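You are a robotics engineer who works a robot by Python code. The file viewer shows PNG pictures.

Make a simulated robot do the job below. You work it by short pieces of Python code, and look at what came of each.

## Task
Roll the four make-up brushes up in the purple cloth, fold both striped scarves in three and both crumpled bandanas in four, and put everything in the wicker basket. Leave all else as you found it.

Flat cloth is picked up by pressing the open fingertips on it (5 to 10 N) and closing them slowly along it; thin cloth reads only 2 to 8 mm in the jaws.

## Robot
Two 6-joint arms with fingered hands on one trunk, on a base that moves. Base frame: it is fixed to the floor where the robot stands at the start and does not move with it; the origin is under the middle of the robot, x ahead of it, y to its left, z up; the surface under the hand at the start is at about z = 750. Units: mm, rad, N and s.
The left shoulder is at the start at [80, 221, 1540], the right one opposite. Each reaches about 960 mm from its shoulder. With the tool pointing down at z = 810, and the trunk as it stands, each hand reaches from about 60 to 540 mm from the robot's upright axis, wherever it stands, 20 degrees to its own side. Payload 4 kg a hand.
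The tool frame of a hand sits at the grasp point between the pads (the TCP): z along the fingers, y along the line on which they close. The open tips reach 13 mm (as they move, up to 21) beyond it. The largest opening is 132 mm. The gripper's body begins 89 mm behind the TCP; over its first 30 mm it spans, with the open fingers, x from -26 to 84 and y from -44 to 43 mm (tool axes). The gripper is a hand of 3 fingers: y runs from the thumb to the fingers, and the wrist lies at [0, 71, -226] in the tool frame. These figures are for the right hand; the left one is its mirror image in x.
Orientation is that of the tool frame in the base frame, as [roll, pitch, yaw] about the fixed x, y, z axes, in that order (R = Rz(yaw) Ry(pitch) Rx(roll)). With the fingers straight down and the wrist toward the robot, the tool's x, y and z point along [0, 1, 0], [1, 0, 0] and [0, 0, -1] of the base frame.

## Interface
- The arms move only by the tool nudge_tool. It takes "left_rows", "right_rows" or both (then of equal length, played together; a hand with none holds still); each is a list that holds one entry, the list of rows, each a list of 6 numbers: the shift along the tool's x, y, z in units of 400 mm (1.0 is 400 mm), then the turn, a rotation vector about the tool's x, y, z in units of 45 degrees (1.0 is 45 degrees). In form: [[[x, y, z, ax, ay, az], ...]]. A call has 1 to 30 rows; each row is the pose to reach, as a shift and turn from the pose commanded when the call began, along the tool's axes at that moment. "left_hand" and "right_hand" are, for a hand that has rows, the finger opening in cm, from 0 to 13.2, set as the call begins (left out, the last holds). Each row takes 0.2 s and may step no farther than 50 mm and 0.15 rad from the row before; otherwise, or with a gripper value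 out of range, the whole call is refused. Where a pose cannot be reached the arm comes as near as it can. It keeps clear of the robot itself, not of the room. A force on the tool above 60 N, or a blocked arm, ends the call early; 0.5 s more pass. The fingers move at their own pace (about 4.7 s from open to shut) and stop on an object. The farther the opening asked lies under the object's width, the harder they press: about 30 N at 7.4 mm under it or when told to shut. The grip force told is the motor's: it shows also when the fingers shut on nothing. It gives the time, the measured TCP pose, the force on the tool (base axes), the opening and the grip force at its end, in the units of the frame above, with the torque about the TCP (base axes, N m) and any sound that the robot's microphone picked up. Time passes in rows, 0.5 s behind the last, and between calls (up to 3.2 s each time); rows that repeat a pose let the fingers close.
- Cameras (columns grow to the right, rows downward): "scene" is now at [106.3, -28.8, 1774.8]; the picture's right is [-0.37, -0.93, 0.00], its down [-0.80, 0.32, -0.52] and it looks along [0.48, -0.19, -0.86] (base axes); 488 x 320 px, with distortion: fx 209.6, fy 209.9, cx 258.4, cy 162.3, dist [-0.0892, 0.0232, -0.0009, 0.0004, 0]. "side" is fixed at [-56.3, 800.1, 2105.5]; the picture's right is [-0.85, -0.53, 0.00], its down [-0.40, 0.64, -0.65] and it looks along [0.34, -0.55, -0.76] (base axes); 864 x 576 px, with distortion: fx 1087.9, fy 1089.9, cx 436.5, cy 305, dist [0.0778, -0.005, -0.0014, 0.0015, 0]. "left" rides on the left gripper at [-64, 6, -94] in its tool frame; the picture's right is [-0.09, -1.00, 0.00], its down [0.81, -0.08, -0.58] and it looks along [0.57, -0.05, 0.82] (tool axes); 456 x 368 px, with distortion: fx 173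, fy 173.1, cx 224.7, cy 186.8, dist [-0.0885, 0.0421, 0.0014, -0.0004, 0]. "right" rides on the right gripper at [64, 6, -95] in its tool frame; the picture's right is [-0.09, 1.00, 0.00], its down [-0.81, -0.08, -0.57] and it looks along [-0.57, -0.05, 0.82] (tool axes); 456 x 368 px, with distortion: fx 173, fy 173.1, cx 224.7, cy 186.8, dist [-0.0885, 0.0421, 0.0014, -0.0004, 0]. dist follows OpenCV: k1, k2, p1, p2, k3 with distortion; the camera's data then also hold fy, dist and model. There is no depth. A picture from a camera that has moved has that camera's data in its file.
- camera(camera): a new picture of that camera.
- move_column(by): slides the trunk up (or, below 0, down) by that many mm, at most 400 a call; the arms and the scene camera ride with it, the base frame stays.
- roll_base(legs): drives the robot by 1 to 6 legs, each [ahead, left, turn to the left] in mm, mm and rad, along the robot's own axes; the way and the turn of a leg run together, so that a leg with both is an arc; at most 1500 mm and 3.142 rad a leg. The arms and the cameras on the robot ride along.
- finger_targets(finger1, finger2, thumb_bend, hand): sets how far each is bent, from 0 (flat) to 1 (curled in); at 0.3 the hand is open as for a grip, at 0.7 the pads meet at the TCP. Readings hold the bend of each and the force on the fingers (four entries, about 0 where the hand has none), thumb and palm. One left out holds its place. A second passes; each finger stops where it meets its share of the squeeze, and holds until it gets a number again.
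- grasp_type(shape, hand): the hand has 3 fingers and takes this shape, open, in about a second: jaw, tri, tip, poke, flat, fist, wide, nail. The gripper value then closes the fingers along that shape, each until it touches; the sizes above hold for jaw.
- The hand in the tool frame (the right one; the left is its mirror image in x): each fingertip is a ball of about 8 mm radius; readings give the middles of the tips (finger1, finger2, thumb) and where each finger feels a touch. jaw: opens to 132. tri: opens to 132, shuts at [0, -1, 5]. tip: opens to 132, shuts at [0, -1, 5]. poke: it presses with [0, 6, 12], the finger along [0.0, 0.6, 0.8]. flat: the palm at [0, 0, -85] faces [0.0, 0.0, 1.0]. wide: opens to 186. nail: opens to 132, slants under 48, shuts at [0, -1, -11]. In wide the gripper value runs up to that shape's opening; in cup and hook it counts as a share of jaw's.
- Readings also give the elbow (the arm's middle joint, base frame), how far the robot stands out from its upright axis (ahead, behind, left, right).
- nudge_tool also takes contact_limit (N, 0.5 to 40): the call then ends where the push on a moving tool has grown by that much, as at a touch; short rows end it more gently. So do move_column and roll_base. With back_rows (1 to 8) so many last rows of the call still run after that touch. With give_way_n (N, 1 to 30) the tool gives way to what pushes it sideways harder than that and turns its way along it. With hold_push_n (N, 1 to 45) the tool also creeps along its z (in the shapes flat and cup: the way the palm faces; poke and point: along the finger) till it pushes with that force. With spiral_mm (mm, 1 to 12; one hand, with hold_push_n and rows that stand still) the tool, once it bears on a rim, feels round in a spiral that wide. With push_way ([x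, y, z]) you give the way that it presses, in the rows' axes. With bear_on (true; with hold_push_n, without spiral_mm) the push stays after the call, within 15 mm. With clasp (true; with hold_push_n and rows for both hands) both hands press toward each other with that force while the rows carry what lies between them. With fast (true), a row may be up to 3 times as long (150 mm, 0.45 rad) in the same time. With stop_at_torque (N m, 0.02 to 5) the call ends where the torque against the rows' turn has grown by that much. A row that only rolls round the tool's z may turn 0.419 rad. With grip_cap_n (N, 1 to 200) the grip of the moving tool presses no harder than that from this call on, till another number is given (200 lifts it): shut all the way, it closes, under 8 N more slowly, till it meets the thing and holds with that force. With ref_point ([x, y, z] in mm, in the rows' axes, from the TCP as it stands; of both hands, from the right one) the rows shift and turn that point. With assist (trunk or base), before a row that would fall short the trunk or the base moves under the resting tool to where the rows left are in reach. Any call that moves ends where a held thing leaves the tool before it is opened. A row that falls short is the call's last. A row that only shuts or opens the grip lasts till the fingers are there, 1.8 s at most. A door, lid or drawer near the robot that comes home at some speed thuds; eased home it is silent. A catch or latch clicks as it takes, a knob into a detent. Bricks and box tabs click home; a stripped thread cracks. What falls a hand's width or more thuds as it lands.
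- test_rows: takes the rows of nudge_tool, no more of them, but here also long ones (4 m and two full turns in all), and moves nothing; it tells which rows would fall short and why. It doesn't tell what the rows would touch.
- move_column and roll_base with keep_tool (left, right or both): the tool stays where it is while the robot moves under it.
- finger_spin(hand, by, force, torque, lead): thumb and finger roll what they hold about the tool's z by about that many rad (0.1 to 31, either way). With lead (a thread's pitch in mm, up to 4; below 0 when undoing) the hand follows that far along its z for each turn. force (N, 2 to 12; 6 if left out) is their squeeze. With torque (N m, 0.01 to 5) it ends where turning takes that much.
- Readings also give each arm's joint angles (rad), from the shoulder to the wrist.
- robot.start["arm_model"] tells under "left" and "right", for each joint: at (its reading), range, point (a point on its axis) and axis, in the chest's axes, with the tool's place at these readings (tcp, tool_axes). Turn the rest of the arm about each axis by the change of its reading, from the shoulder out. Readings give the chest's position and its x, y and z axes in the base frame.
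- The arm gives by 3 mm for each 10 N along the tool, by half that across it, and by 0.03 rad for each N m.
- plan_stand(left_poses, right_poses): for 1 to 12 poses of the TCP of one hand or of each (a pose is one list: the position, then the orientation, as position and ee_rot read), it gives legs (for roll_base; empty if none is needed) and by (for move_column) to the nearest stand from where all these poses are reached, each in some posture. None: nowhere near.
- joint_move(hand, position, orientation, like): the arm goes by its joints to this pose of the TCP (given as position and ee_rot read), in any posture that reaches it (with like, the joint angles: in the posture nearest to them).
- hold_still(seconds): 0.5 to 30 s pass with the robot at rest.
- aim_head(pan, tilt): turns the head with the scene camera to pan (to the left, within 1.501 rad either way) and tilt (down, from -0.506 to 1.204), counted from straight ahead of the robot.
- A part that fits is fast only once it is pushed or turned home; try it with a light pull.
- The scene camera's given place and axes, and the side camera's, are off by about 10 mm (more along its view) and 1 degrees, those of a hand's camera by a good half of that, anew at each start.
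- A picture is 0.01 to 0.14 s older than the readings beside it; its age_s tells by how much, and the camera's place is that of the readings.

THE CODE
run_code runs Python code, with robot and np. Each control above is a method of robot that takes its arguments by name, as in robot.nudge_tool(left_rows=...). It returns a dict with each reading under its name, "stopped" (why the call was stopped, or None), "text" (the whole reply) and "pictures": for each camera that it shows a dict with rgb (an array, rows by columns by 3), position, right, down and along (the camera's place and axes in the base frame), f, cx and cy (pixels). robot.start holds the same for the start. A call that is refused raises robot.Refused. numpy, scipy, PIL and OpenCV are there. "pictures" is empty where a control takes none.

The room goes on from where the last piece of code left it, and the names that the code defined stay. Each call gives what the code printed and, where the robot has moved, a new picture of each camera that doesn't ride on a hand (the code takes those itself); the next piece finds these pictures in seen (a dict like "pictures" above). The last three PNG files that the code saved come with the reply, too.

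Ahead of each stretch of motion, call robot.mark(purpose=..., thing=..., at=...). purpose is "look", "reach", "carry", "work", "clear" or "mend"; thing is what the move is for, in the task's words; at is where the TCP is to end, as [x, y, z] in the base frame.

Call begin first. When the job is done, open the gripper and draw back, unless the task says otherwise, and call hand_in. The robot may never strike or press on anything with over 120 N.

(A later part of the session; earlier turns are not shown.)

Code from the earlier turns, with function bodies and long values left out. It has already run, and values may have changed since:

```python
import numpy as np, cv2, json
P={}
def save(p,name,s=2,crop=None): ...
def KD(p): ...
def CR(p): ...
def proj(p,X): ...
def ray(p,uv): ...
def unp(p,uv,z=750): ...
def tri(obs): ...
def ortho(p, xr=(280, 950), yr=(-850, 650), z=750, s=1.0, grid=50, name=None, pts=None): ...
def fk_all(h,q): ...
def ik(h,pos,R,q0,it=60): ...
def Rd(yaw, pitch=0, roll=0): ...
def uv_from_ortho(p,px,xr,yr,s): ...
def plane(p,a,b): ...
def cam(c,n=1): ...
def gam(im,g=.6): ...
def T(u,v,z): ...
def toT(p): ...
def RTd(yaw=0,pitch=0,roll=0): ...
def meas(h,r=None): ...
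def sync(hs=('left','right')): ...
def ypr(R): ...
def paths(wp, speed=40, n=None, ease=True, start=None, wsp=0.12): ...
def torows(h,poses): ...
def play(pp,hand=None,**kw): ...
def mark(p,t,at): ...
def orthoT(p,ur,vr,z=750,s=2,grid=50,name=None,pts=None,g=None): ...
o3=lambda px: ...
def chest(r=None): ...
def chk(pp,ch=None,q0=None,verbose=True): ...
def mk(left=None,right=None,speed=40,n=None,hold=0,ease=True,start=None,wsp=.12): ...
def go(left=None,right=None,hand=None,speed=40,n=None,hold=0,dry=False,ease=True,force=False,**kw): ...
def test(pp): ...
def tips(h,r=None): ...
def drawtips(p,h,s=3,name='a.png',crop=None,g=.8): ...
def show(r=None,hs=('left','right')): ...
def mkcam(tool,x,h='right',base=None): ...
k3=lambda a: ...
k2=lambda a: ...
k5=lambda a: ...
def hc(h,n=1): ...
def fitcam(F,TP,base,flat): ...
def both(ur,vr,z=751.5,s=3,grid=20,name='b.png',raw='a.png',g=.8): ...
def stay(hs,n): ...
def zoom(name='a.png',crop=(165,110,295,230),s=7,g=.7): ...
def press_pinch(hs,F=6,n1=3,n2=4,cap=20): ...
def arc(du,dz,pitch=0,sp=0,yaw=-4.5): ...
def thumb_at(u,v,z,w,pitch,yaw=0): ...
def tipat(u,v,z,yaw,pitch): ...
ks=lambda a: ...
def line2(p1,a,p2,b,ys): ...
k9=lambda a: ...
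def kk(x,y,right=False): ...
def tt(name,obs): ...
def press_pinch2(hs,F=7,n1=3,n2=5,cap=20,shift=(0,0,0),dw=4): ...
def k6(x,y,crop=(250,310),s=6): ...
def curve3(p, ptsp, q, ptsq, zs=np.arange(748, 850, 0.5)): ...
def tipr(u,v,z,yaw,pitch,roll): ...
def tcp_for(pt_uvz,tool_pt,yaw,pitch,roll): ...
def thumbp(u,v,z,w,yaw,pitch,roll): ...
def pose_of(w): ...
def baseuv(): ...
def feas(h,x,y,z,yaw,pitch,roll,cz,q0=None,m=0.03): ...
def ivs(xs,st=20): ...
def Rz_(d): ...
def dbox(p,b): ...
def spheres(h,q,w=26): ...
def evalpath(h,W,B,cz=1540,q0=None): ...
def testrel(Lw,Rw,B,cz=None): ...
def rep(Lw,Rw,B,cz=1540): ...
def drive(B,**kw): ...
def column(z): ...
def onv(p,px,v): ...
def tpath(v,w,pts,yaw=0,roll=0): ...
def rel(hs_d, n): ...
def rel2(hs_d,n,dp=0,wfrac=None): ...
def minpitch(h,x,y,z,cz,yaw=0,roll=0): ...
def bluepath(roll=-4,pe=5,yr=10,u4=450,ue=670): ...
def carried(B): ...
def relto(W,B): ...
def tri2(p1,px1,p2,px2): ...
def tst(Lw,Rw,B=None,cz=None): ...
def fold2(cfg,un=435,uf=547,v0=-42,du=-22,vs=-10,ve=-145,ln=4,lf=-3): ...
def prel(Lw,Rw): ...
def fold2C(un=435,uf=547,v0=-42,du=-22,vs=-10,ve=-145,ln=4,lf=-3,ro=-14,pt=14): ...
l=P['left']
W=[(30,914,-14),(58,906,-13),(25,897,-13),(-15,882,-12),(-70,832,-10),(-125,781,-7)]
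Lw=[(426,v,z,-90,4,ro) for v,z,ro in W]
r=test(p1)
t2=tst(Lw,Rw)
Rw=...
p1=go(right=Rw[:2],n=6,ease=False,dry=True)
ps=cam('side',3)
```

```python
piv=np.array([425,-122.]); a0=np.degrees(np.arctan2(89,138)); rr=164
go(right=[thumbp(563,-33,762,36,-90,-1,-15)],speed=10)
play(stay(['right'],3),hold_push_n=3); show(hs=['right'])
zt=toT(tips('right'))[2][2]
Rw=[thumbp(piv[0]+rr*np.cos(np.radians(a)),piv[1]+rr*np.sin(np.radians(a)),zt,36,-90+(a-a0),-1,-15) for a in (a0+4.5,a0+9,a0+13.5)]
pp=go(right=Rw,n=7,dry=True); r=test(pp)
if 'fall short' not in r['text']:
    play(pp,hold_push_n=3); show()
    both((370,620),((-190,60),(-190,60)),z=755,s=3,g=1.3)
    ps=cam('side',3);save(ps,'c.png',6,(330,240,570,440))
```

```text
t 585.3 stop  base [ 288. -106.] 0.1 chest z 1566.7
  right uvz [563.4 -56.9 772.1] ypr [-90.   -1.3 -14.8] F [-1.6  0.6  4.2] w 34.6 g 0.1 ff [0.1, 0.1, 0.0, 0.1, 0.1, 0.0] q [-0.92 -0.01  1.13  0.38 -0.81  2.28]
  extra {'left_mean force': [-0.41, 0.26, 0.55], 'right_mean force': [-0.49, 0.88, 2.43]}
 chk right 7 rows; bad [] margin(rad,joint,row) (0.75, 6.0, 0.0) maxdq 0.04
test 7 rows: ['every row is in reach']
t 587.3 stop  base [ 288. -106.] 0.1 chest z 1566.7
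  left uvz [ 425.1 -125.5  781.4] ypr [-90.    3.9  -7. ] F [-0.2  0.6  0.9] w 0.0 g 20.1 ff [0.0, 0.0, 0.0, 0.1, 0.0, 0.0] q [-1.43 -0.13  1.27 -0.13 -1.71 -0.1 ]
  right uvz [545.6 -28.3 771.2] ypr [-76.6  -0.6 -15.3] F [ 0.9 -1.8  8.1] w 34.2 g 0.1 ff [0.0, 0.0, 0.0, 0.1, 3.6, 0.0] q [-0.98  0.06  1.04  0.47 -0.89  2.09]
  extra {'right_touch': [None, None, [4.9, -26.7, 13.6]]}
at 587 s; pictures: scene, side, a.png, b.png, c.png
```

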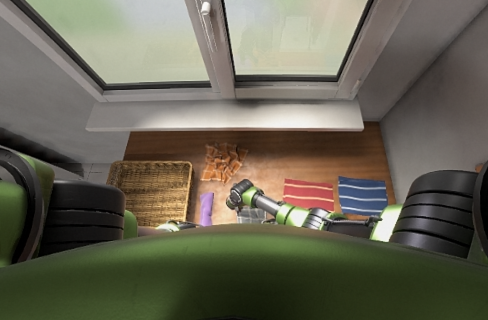

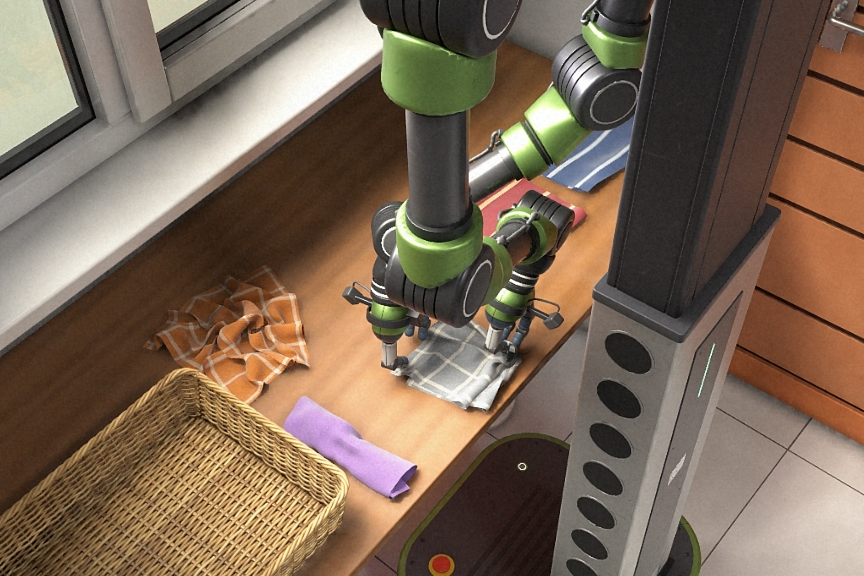

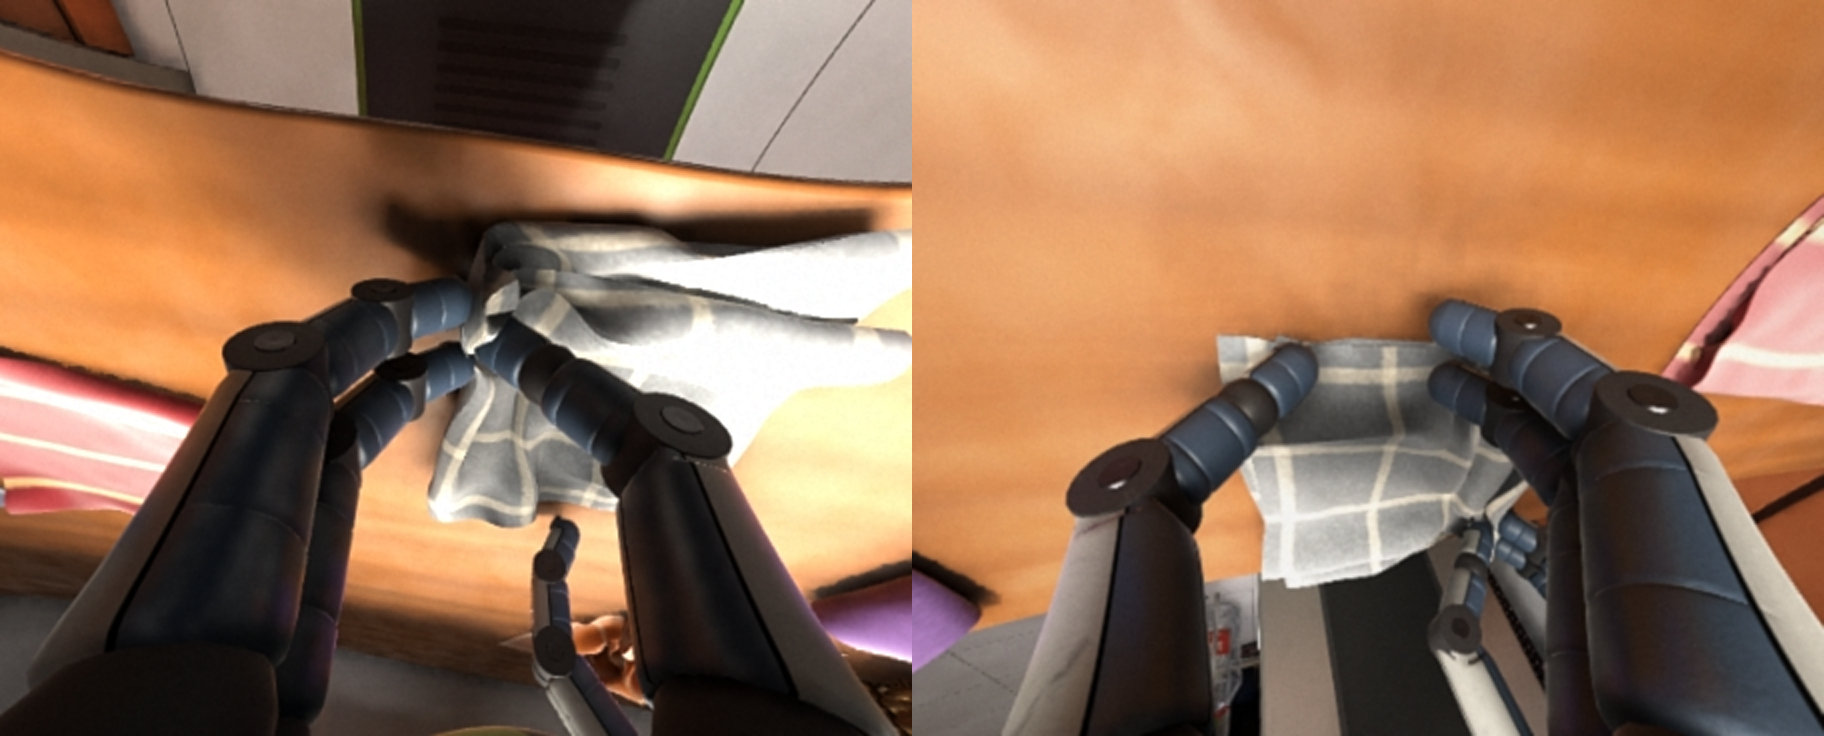

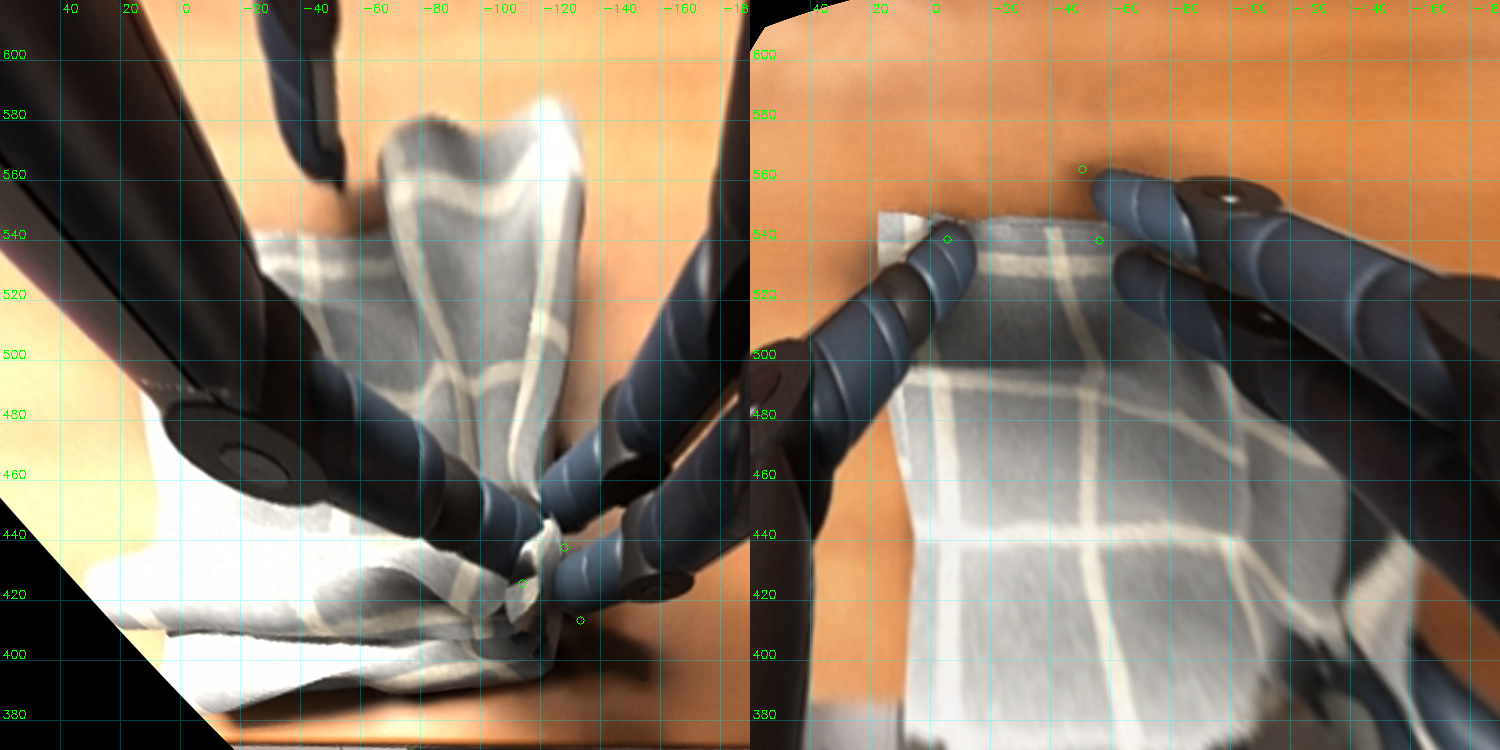

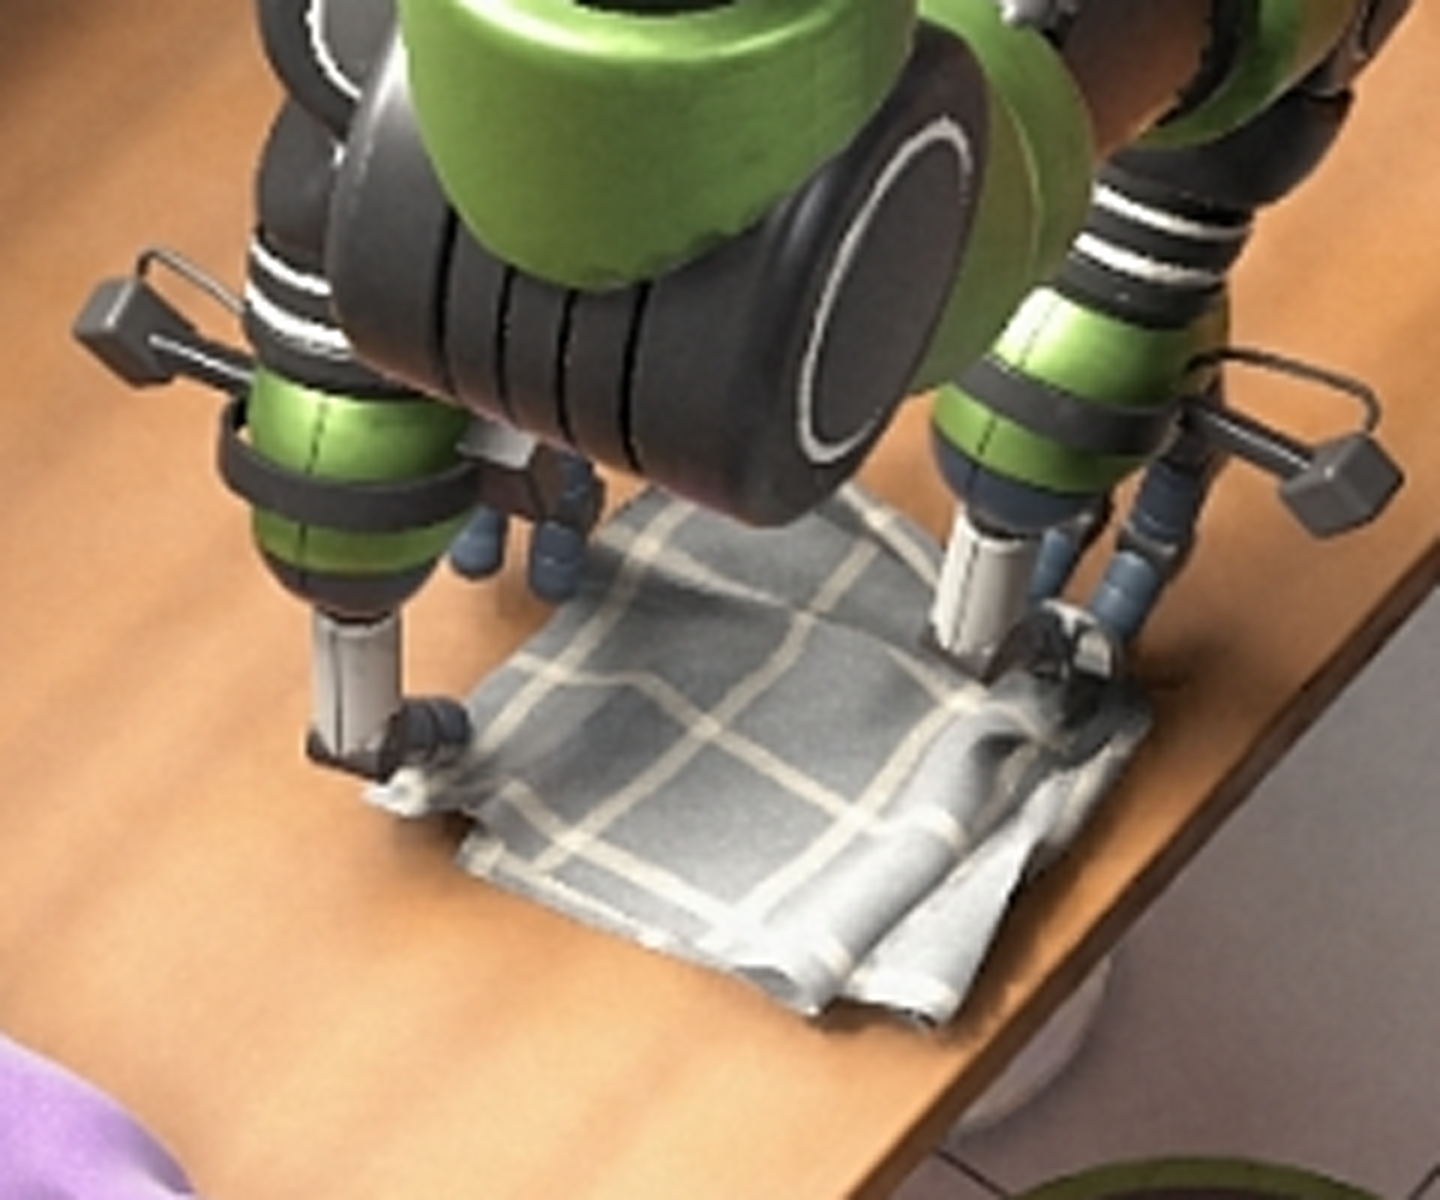

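```python
mark('clear','grey bandana',(430,-165,820))
Lw=[(425,-137,780,-90,4,-6),(425,-152,779,-90,4,-5),(425,-166,779,-90,4,-4),(426,-170,792,-90,4,-5),(430,-160,825,-85,4,-8)]
Rw=[(547,-28,782,-77,0,-14),(552,-30,800,-75,0,-12),(560,-35,812,-72,0,-10),(566,-40,820,-70,1,-9),(572,-44,826,-68,2,-8)]
pp=go(left=Lw,right=Rw,n=12,dry=True,ease=False); r=test(pp)
if 'fall short' not in r['text']:
    play(pp,hand={'left':36}); show()
    both((370,600),((-190,60),(-190,60)),z=757,s=3,g=1.3)
    ps=cam('side',3);save(ps,'c.png',6,(330,240,570,440))
```

```text
chk left 12 rows; bad [] margin(rad,joint,row) (0.17, 5.0, 11.0) maxdq 0.06
 chk right 12 rows; bad [] margin(rad,joint,row) (0.9, 5.0, 11.0) maxdq 0.05
test 12 rows: ['left hand would fall short: row 12 (row 12: the arm would meet the other arm; short by 10.0 mm and 0.035 rad; no clear posture reaches the last pose from here; it does with the base 100.0 mm ahead and 0.0 to the left; it does with the tool turned by [0.175, -0.192, 0.035] rad about the base axes; with assist the robot looks for a place from which the rows are in reach)']
at 587 s; pictures: scene, side
```

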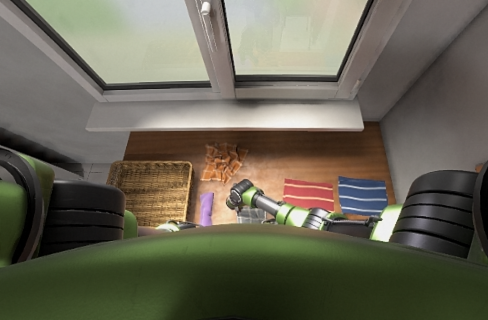

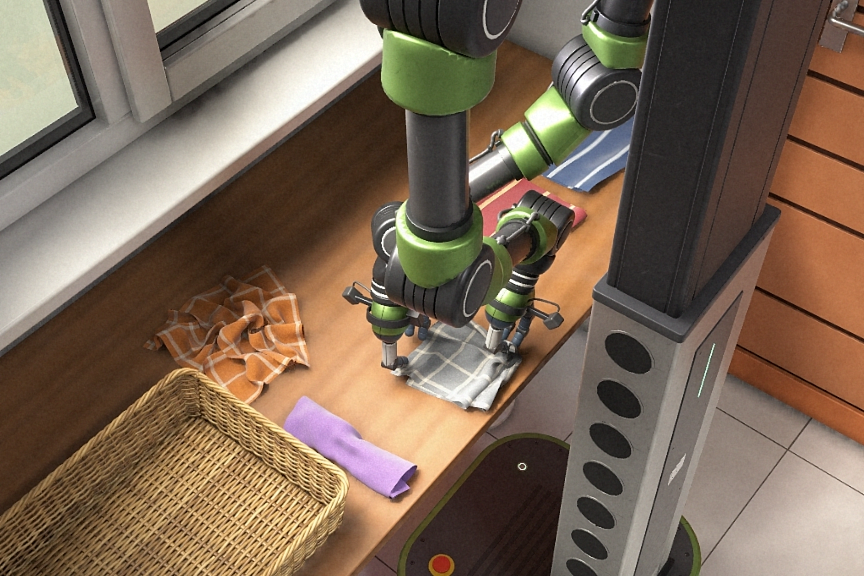

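```python
Lw=[(425,-137,780,-90,4,-6),(425,-152,779,-90,4,-5),(425,-166,779,-90,4,-5),(424,-168,793,-90,5,-8),(420,-140,822,-85,6,-14)]
Rw=[(547,-28,782,-77,0,-14),(556,-34,800,-77,0,-10),(572,-48,812,-78,0,-6),(586,-62,820,-79,0,-3),(598,-74,826,-80,0,0)]
pp=go(left=Lw,right=Rw,n=12,dry=True,ease=False); r=test(pp)
if 'fall short' not in r['text']:
    play(pp,hand={'left':36}); show()
    both((370,600),((-190,60),(-190,60)),z=757,s=3,g=1.3)
    ps=cam('side',3);save(ps,'c.png',6,(330,240,570,440))
```

```text
chk left 12 rows; bad [] margin(rad,joint,row) (0.27, 5.0, 8.0) maxdq 0.07
 chk right 12 rows; bad [] margin(rad,joint,row) (0.9, 1.0, 0.0) maxdq 0.06
test 12 rows: ['every row is in reach']
t 590.4 stop  base [ 288. -106.] 0.1 chest z 1566.7
  left uvz [ 419.8 -140.4  822.9] ypr [-84.9   5.8 -13.9] F [-0.8 -0.6  0.4] w 36.5 g 0.0 ff [0.1, 0.0, 0.1, 0.0, 0.0, 0.0] q [-1.45 -0.22  1.5  -0.08 -1.73  0.01]
  right uvz [596.9 -74.4 823.4] ypr [-80.2  -0.2  -0.1] F [-1.5  0.8 -0.3] w 35.9 g 0.1 ff [0.1, 0.1, 0.2, 0.0, 0.0, 0.0] q [-0.65 -0.14  1.4   0.73 -1.03  1.74]
at 590 s; pictures: scene, side, a.png, b.png, c.png
```

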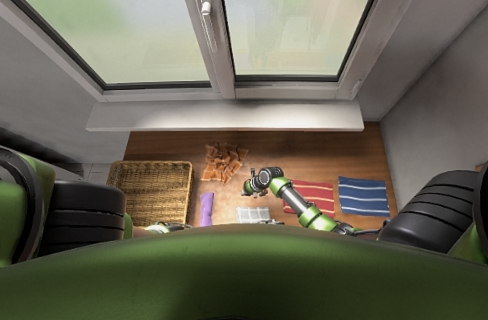

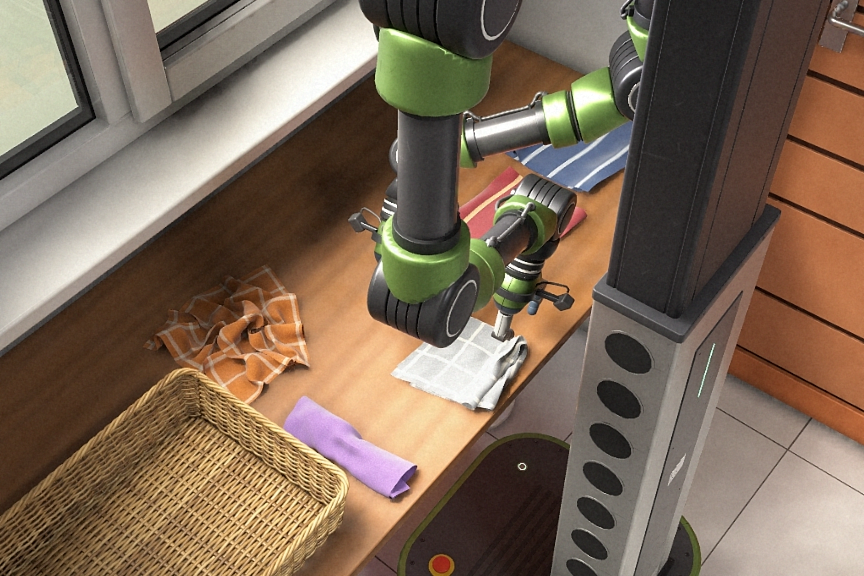

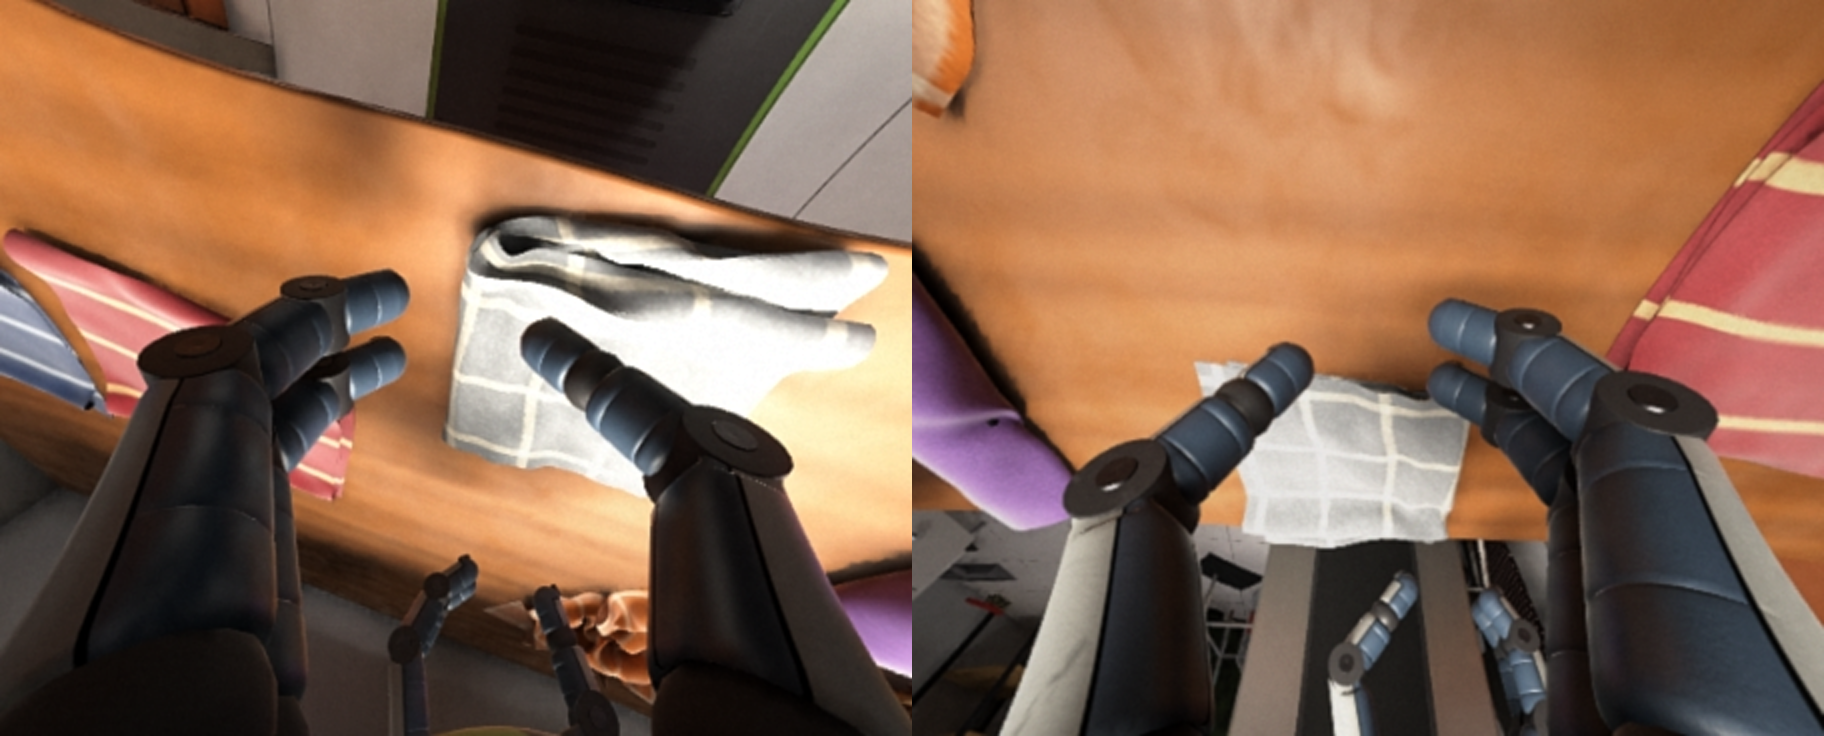

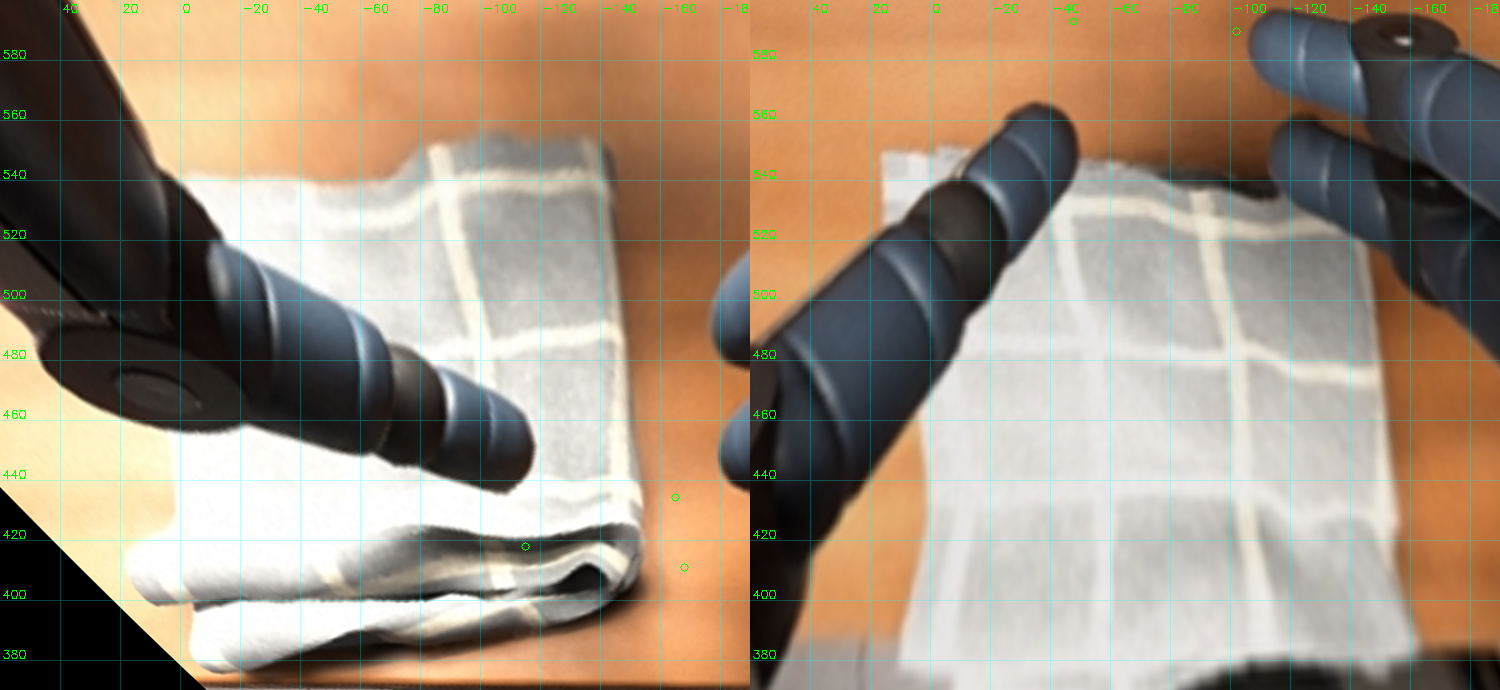

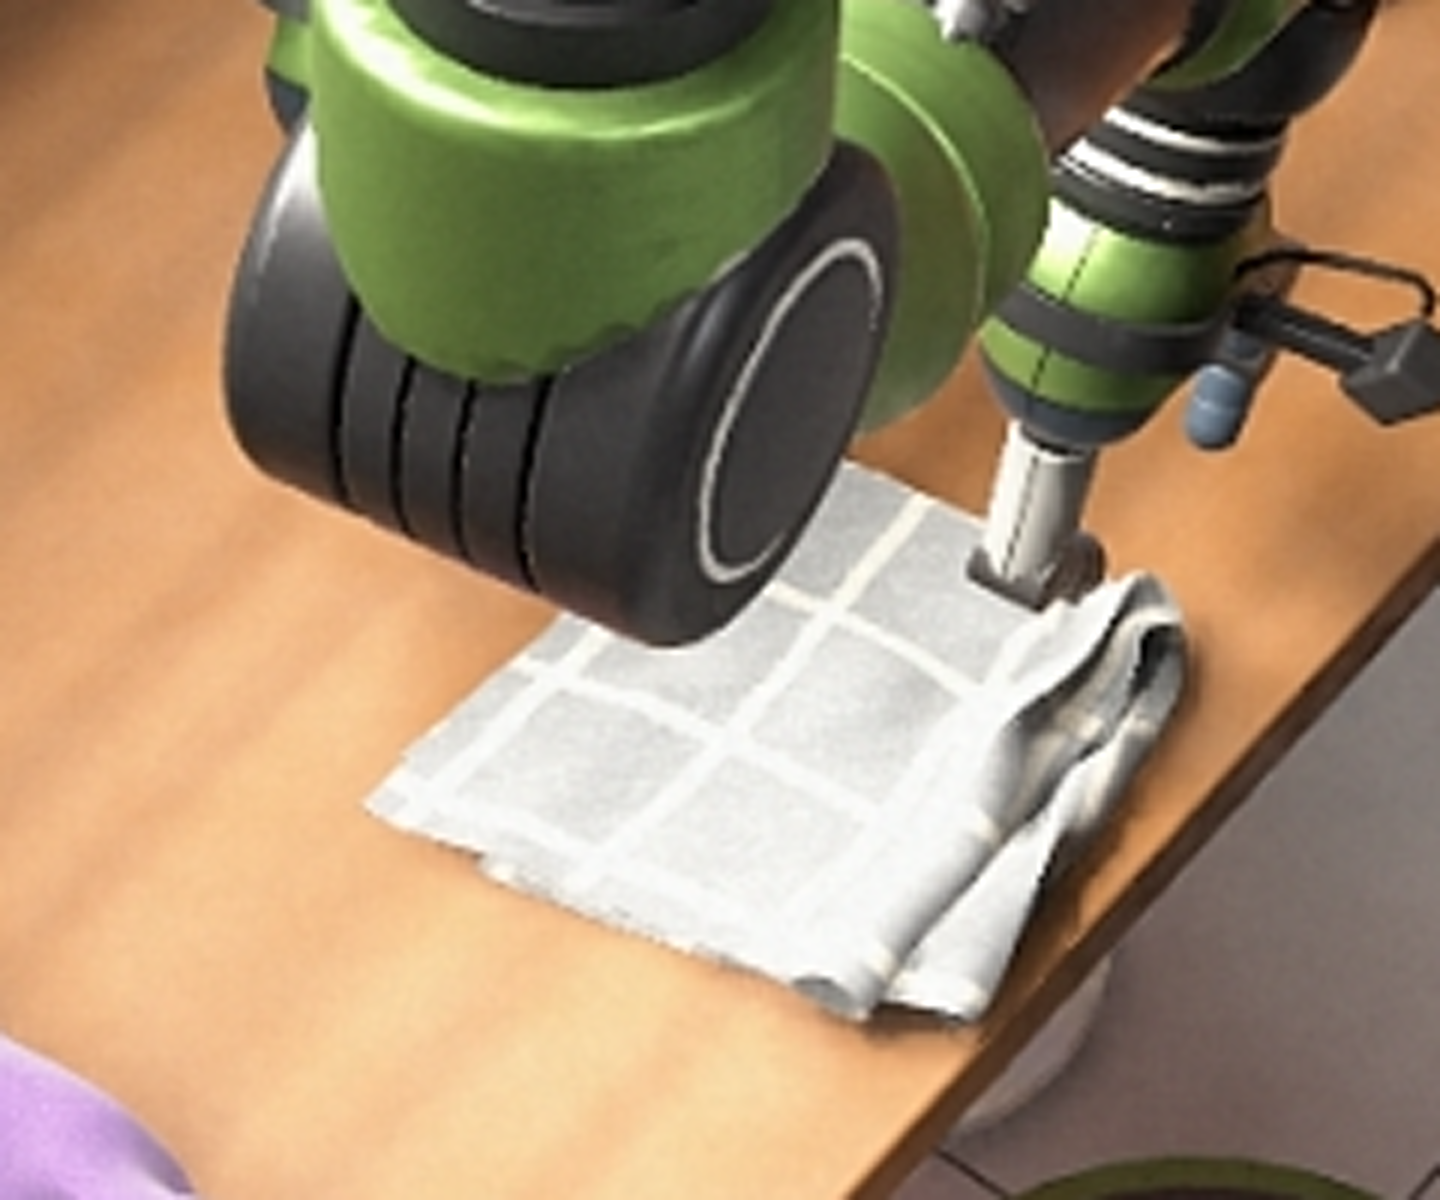

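```python
ps=cam('side',6)
save(gam(ps['rgb'],.8),'a.png',8,(135,255,340,415))
orthoT(ps,(600,940),(-80,280),756,3.5,20,name='b.png',g=.75)
pc=cam('scene',8); orthoT(pc,(600,940),(-80,280),756,3.5,20,name='c.png',g=.75)
```

```text
at 590 s; pictures: a.png, b.png, c.png
```

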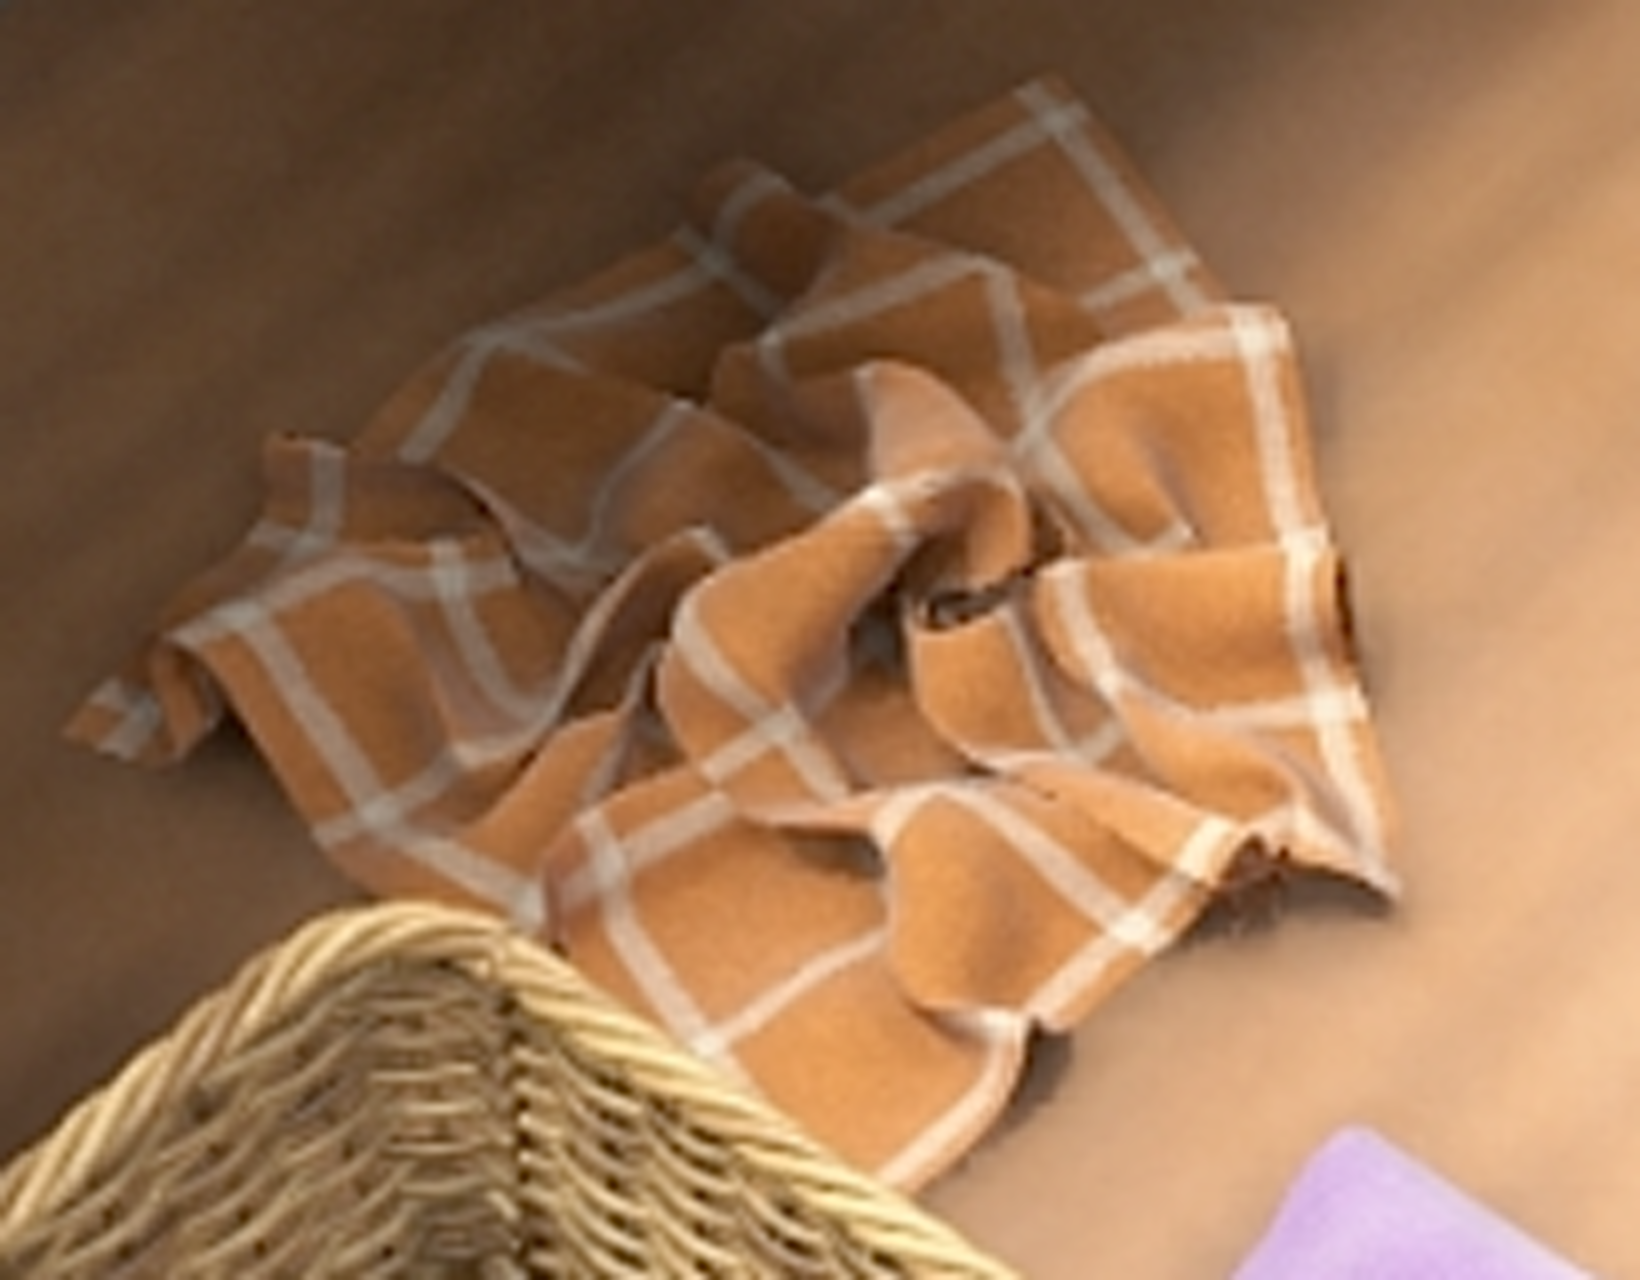

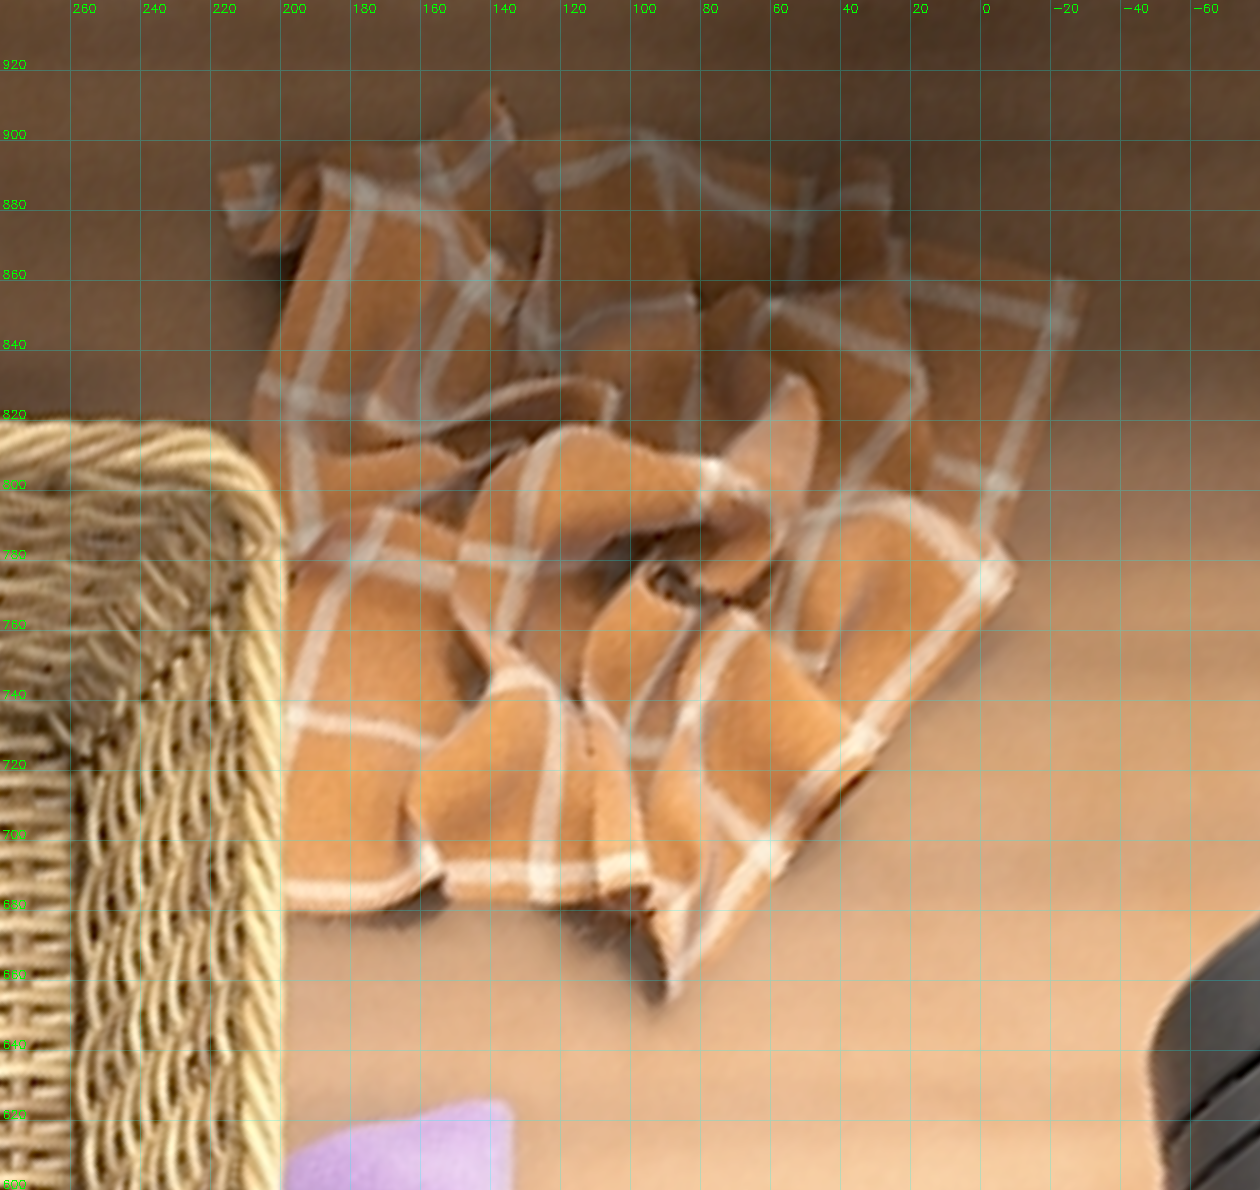

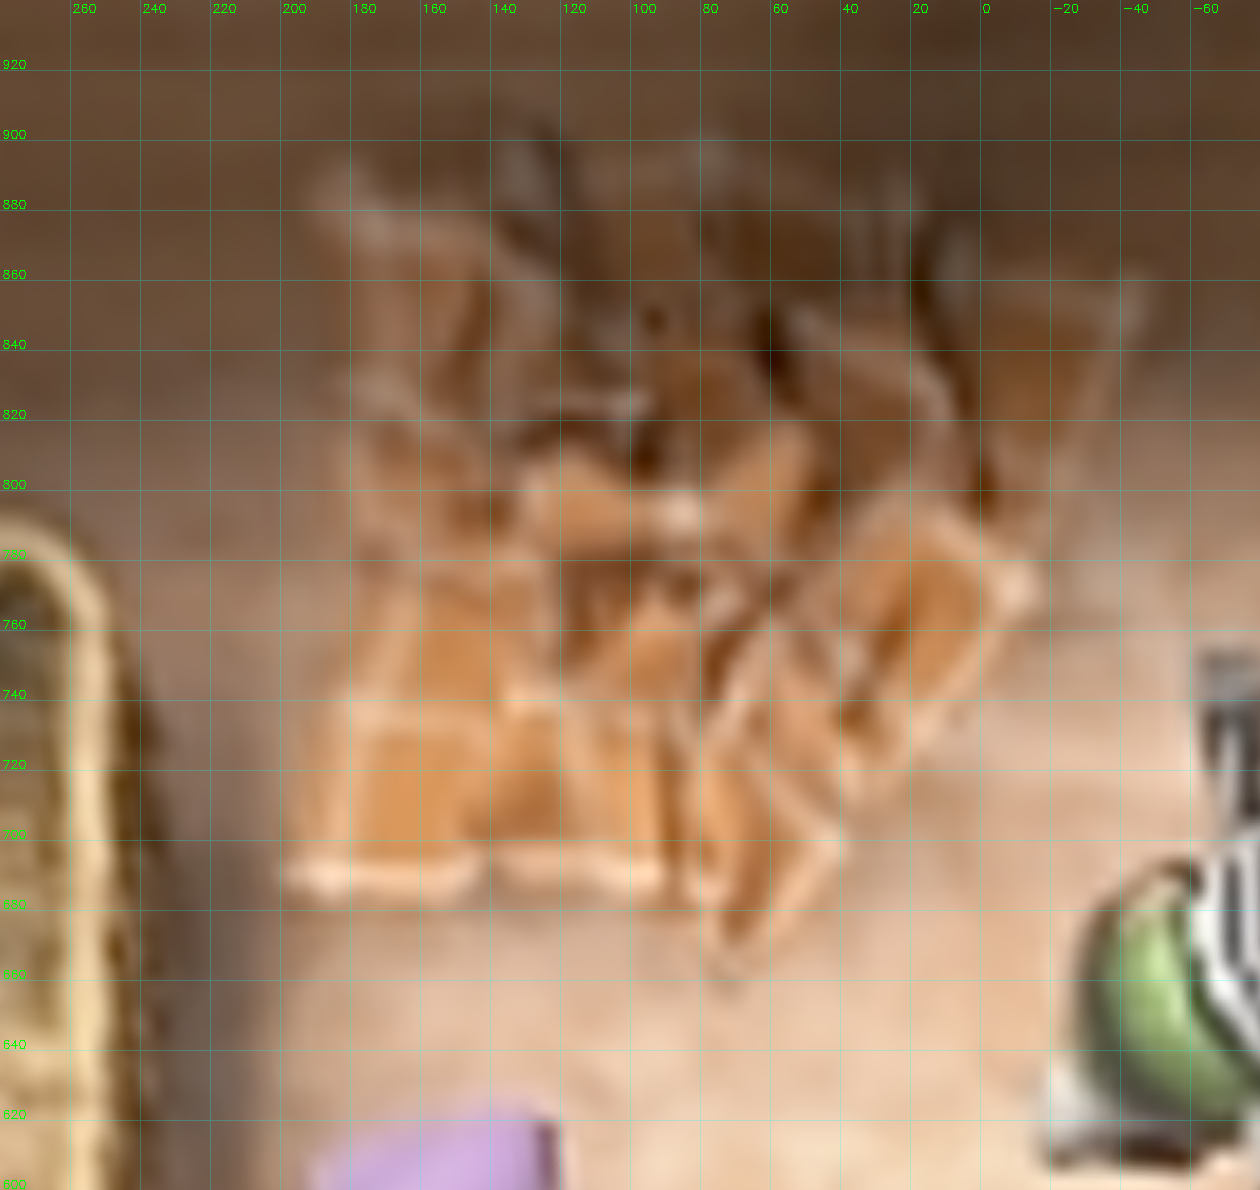

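```python
B=(288,5,0)
Lw=[(705,205,880,0,24,0),thumbp(690,197,800,40,0,20,0),thumbp(690,197,760,40,0,18,0),thumbp(650,115,760,40,0,18,0),thumbp(563,95,760,40,5,15,0),(703,140,767,12,1,0),(690,90,915,0,24,0)]
Rw=[thumbp(672,80,810,40,0,25,0),thumbp(660,30,760,40,0,25,0),thumbp(650,0,760,40,0,22,0),thumbp(620,-110,760,40,5,18,0),thumbp(563,-190,760,40,10,15,0),(690,-85,767,22,1,0),(690,-160,915,0,24,0)]
rep(Lw,Rw,B,1566); print(tst(Lw,Rw,B))
l0=relto([(520,130,860,-40,14,-6),Lw[0]],B); r0=relto([(640,60,830,-40,12,0),Rw[0]],B); print(np.round(l0),np.round(r0))
pp=go(left=l0,right=r0,speed=30,dry=True); r2=test(pp)
def mind(pp):
    out=[]
    for (pl,Rl),(pr,Rr) in zip(pp['left'],pp['right']):
        def S_(p,R,sg): return [(p+R@np.array(t,float),rad) for t,rad in [((64*sg,6,-97),20),((0,0,-105),36),((0,25,-105),30),((0,-25,-105),30),((0,20,-150),36),((0,55,-46),27),((0,-55,-46),14),((0,28,0),22),((0,-28,0),10)]]
        out.append(min(np.linalg.norm(a-b)-ra-rb for a,ra in S_(pl,Rl,-1) for b,rb in S_(pr,Rr,1)))
    return np.round(out).astype(int)
print(mind(pp))
```

```text
left ok 1111111 mg [0.27, 0.4, 0.51, 0.52, 0.52, 0.41, 0.19] clear [(29, 'wr')]
  right ok 1111111 mg [0.57, 0.71, 0.64, 0.5, 0.45, 0.4, 0.17] clear [(46, 'wr')]
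['left hand would fall short: row 1 (row 1: the arm would meet the other arm; short by 37.0 mm and 0.14 rad; the last pose is in reach with the trunk mo', 'right hand would fall short: row 1 (row 1: the arm would meet the other arm; short by 5.0 mm and 0.07 rad; another posture of the arm reaches the last']
[[520.  19. 860. -40.  14.  -6.]
 [705.  95. 880.   0.  24.   0.]] [[640. -51. 830. -40.  12.   0.]
 [696. -30. 826.   0.  25.   0.]]
 chk left 15 rows; bad [] margin(rad,joint,row) (0.24, 5.0, 6.0) maxdq 0.15
 chk right 15 rows; bad [] margin(rad,joint,row) (0.57, 5.0, 12.0) maxdq 0.08
test 15 rows: ['every row is in reach']
[118 111  97  74  48  24   5  -5  -3   9  -6  -2   8   5   8]
at 590 s; pictures: scene, side
```

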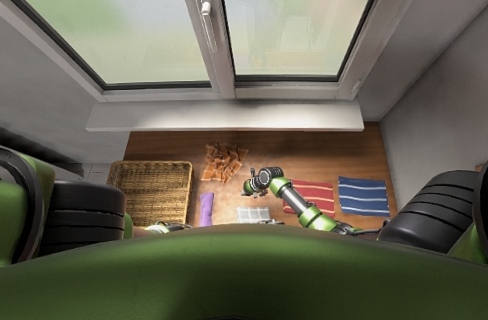

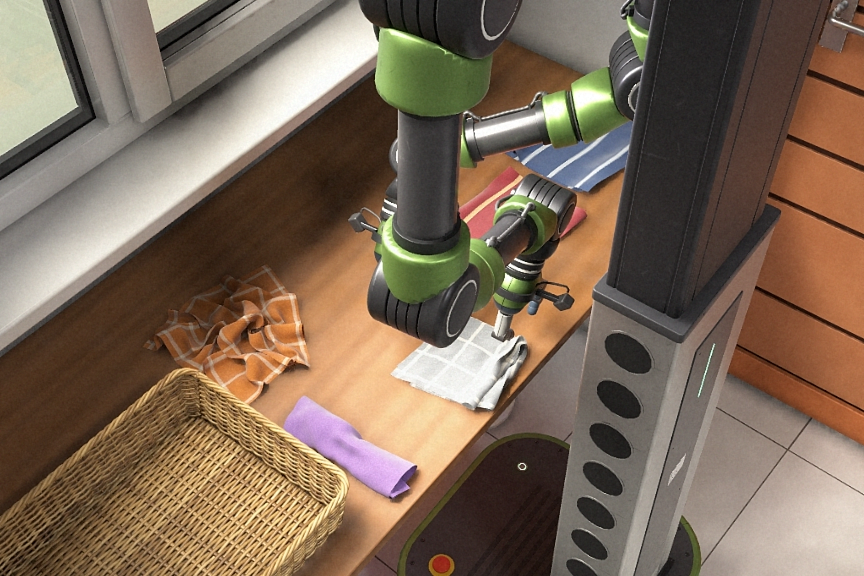

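```python
l0=relto([(490,150,865,-45,14,-8),(665,270,895,0,24,0)],B); r0=relto([(640,55,828,-45,12,0),thumbp(672,80,805,40,0,25,0)],B)
pp=go(left=l0,right=r0,speed=30,dry=True); r2=test(pp); print(mind(pp))
if 'fall short' not in r2['text'] and mind(pp).min()>15:
    mark('reach','orange bandana',(696,80,820))
    play(pp,hand={'left':40,'right':40}); drive(B); show()
    both((620,820),((100,270),(-10,160)),z=755,s=4.5,g=.9)
```

```text
chk left 16 rows; bad [] margin(rad,joint,row) (0.24, 5.0, 15.0) maxdq 0.18
 chk right 16 rows; bad [] margin(rad,joint,row) (0.59, 5.0, 13.0) maxdq 0.07
test 16 rows: ['every row is in reach']
[120 117 107  90  70  54  43  39  41  49  62  56  59  70  63  61]
t 595.9 stop  base [292.   5.] 0.5 chest z 1566.6
  left uvz [664.6 274.5 894.4] ypr [ 0.2 23.8 -0. ] F [-1.3 -0.7  1.7] w 40.1 g 0.1 ff [0.0, 0.0, 0.0, 0.0, 0.1, 0.0] q [ 0.16 -0.28  1.77 -0.05 -1.77 -0.16]
  right uvz [694.9  84.3 818.3] ypr [ 0.1 24.8 -0.1] F [ 0.6 -1.   0.7] w 39.3 g 0.0 ff [0.0, 0.0, 0.0, 0.0, 0.0, 0.0] q [-0.78  0.19  1.03  0.19 -1.41  0.74]
at 596 s; pictures: scene, side, a.png, b.png
```

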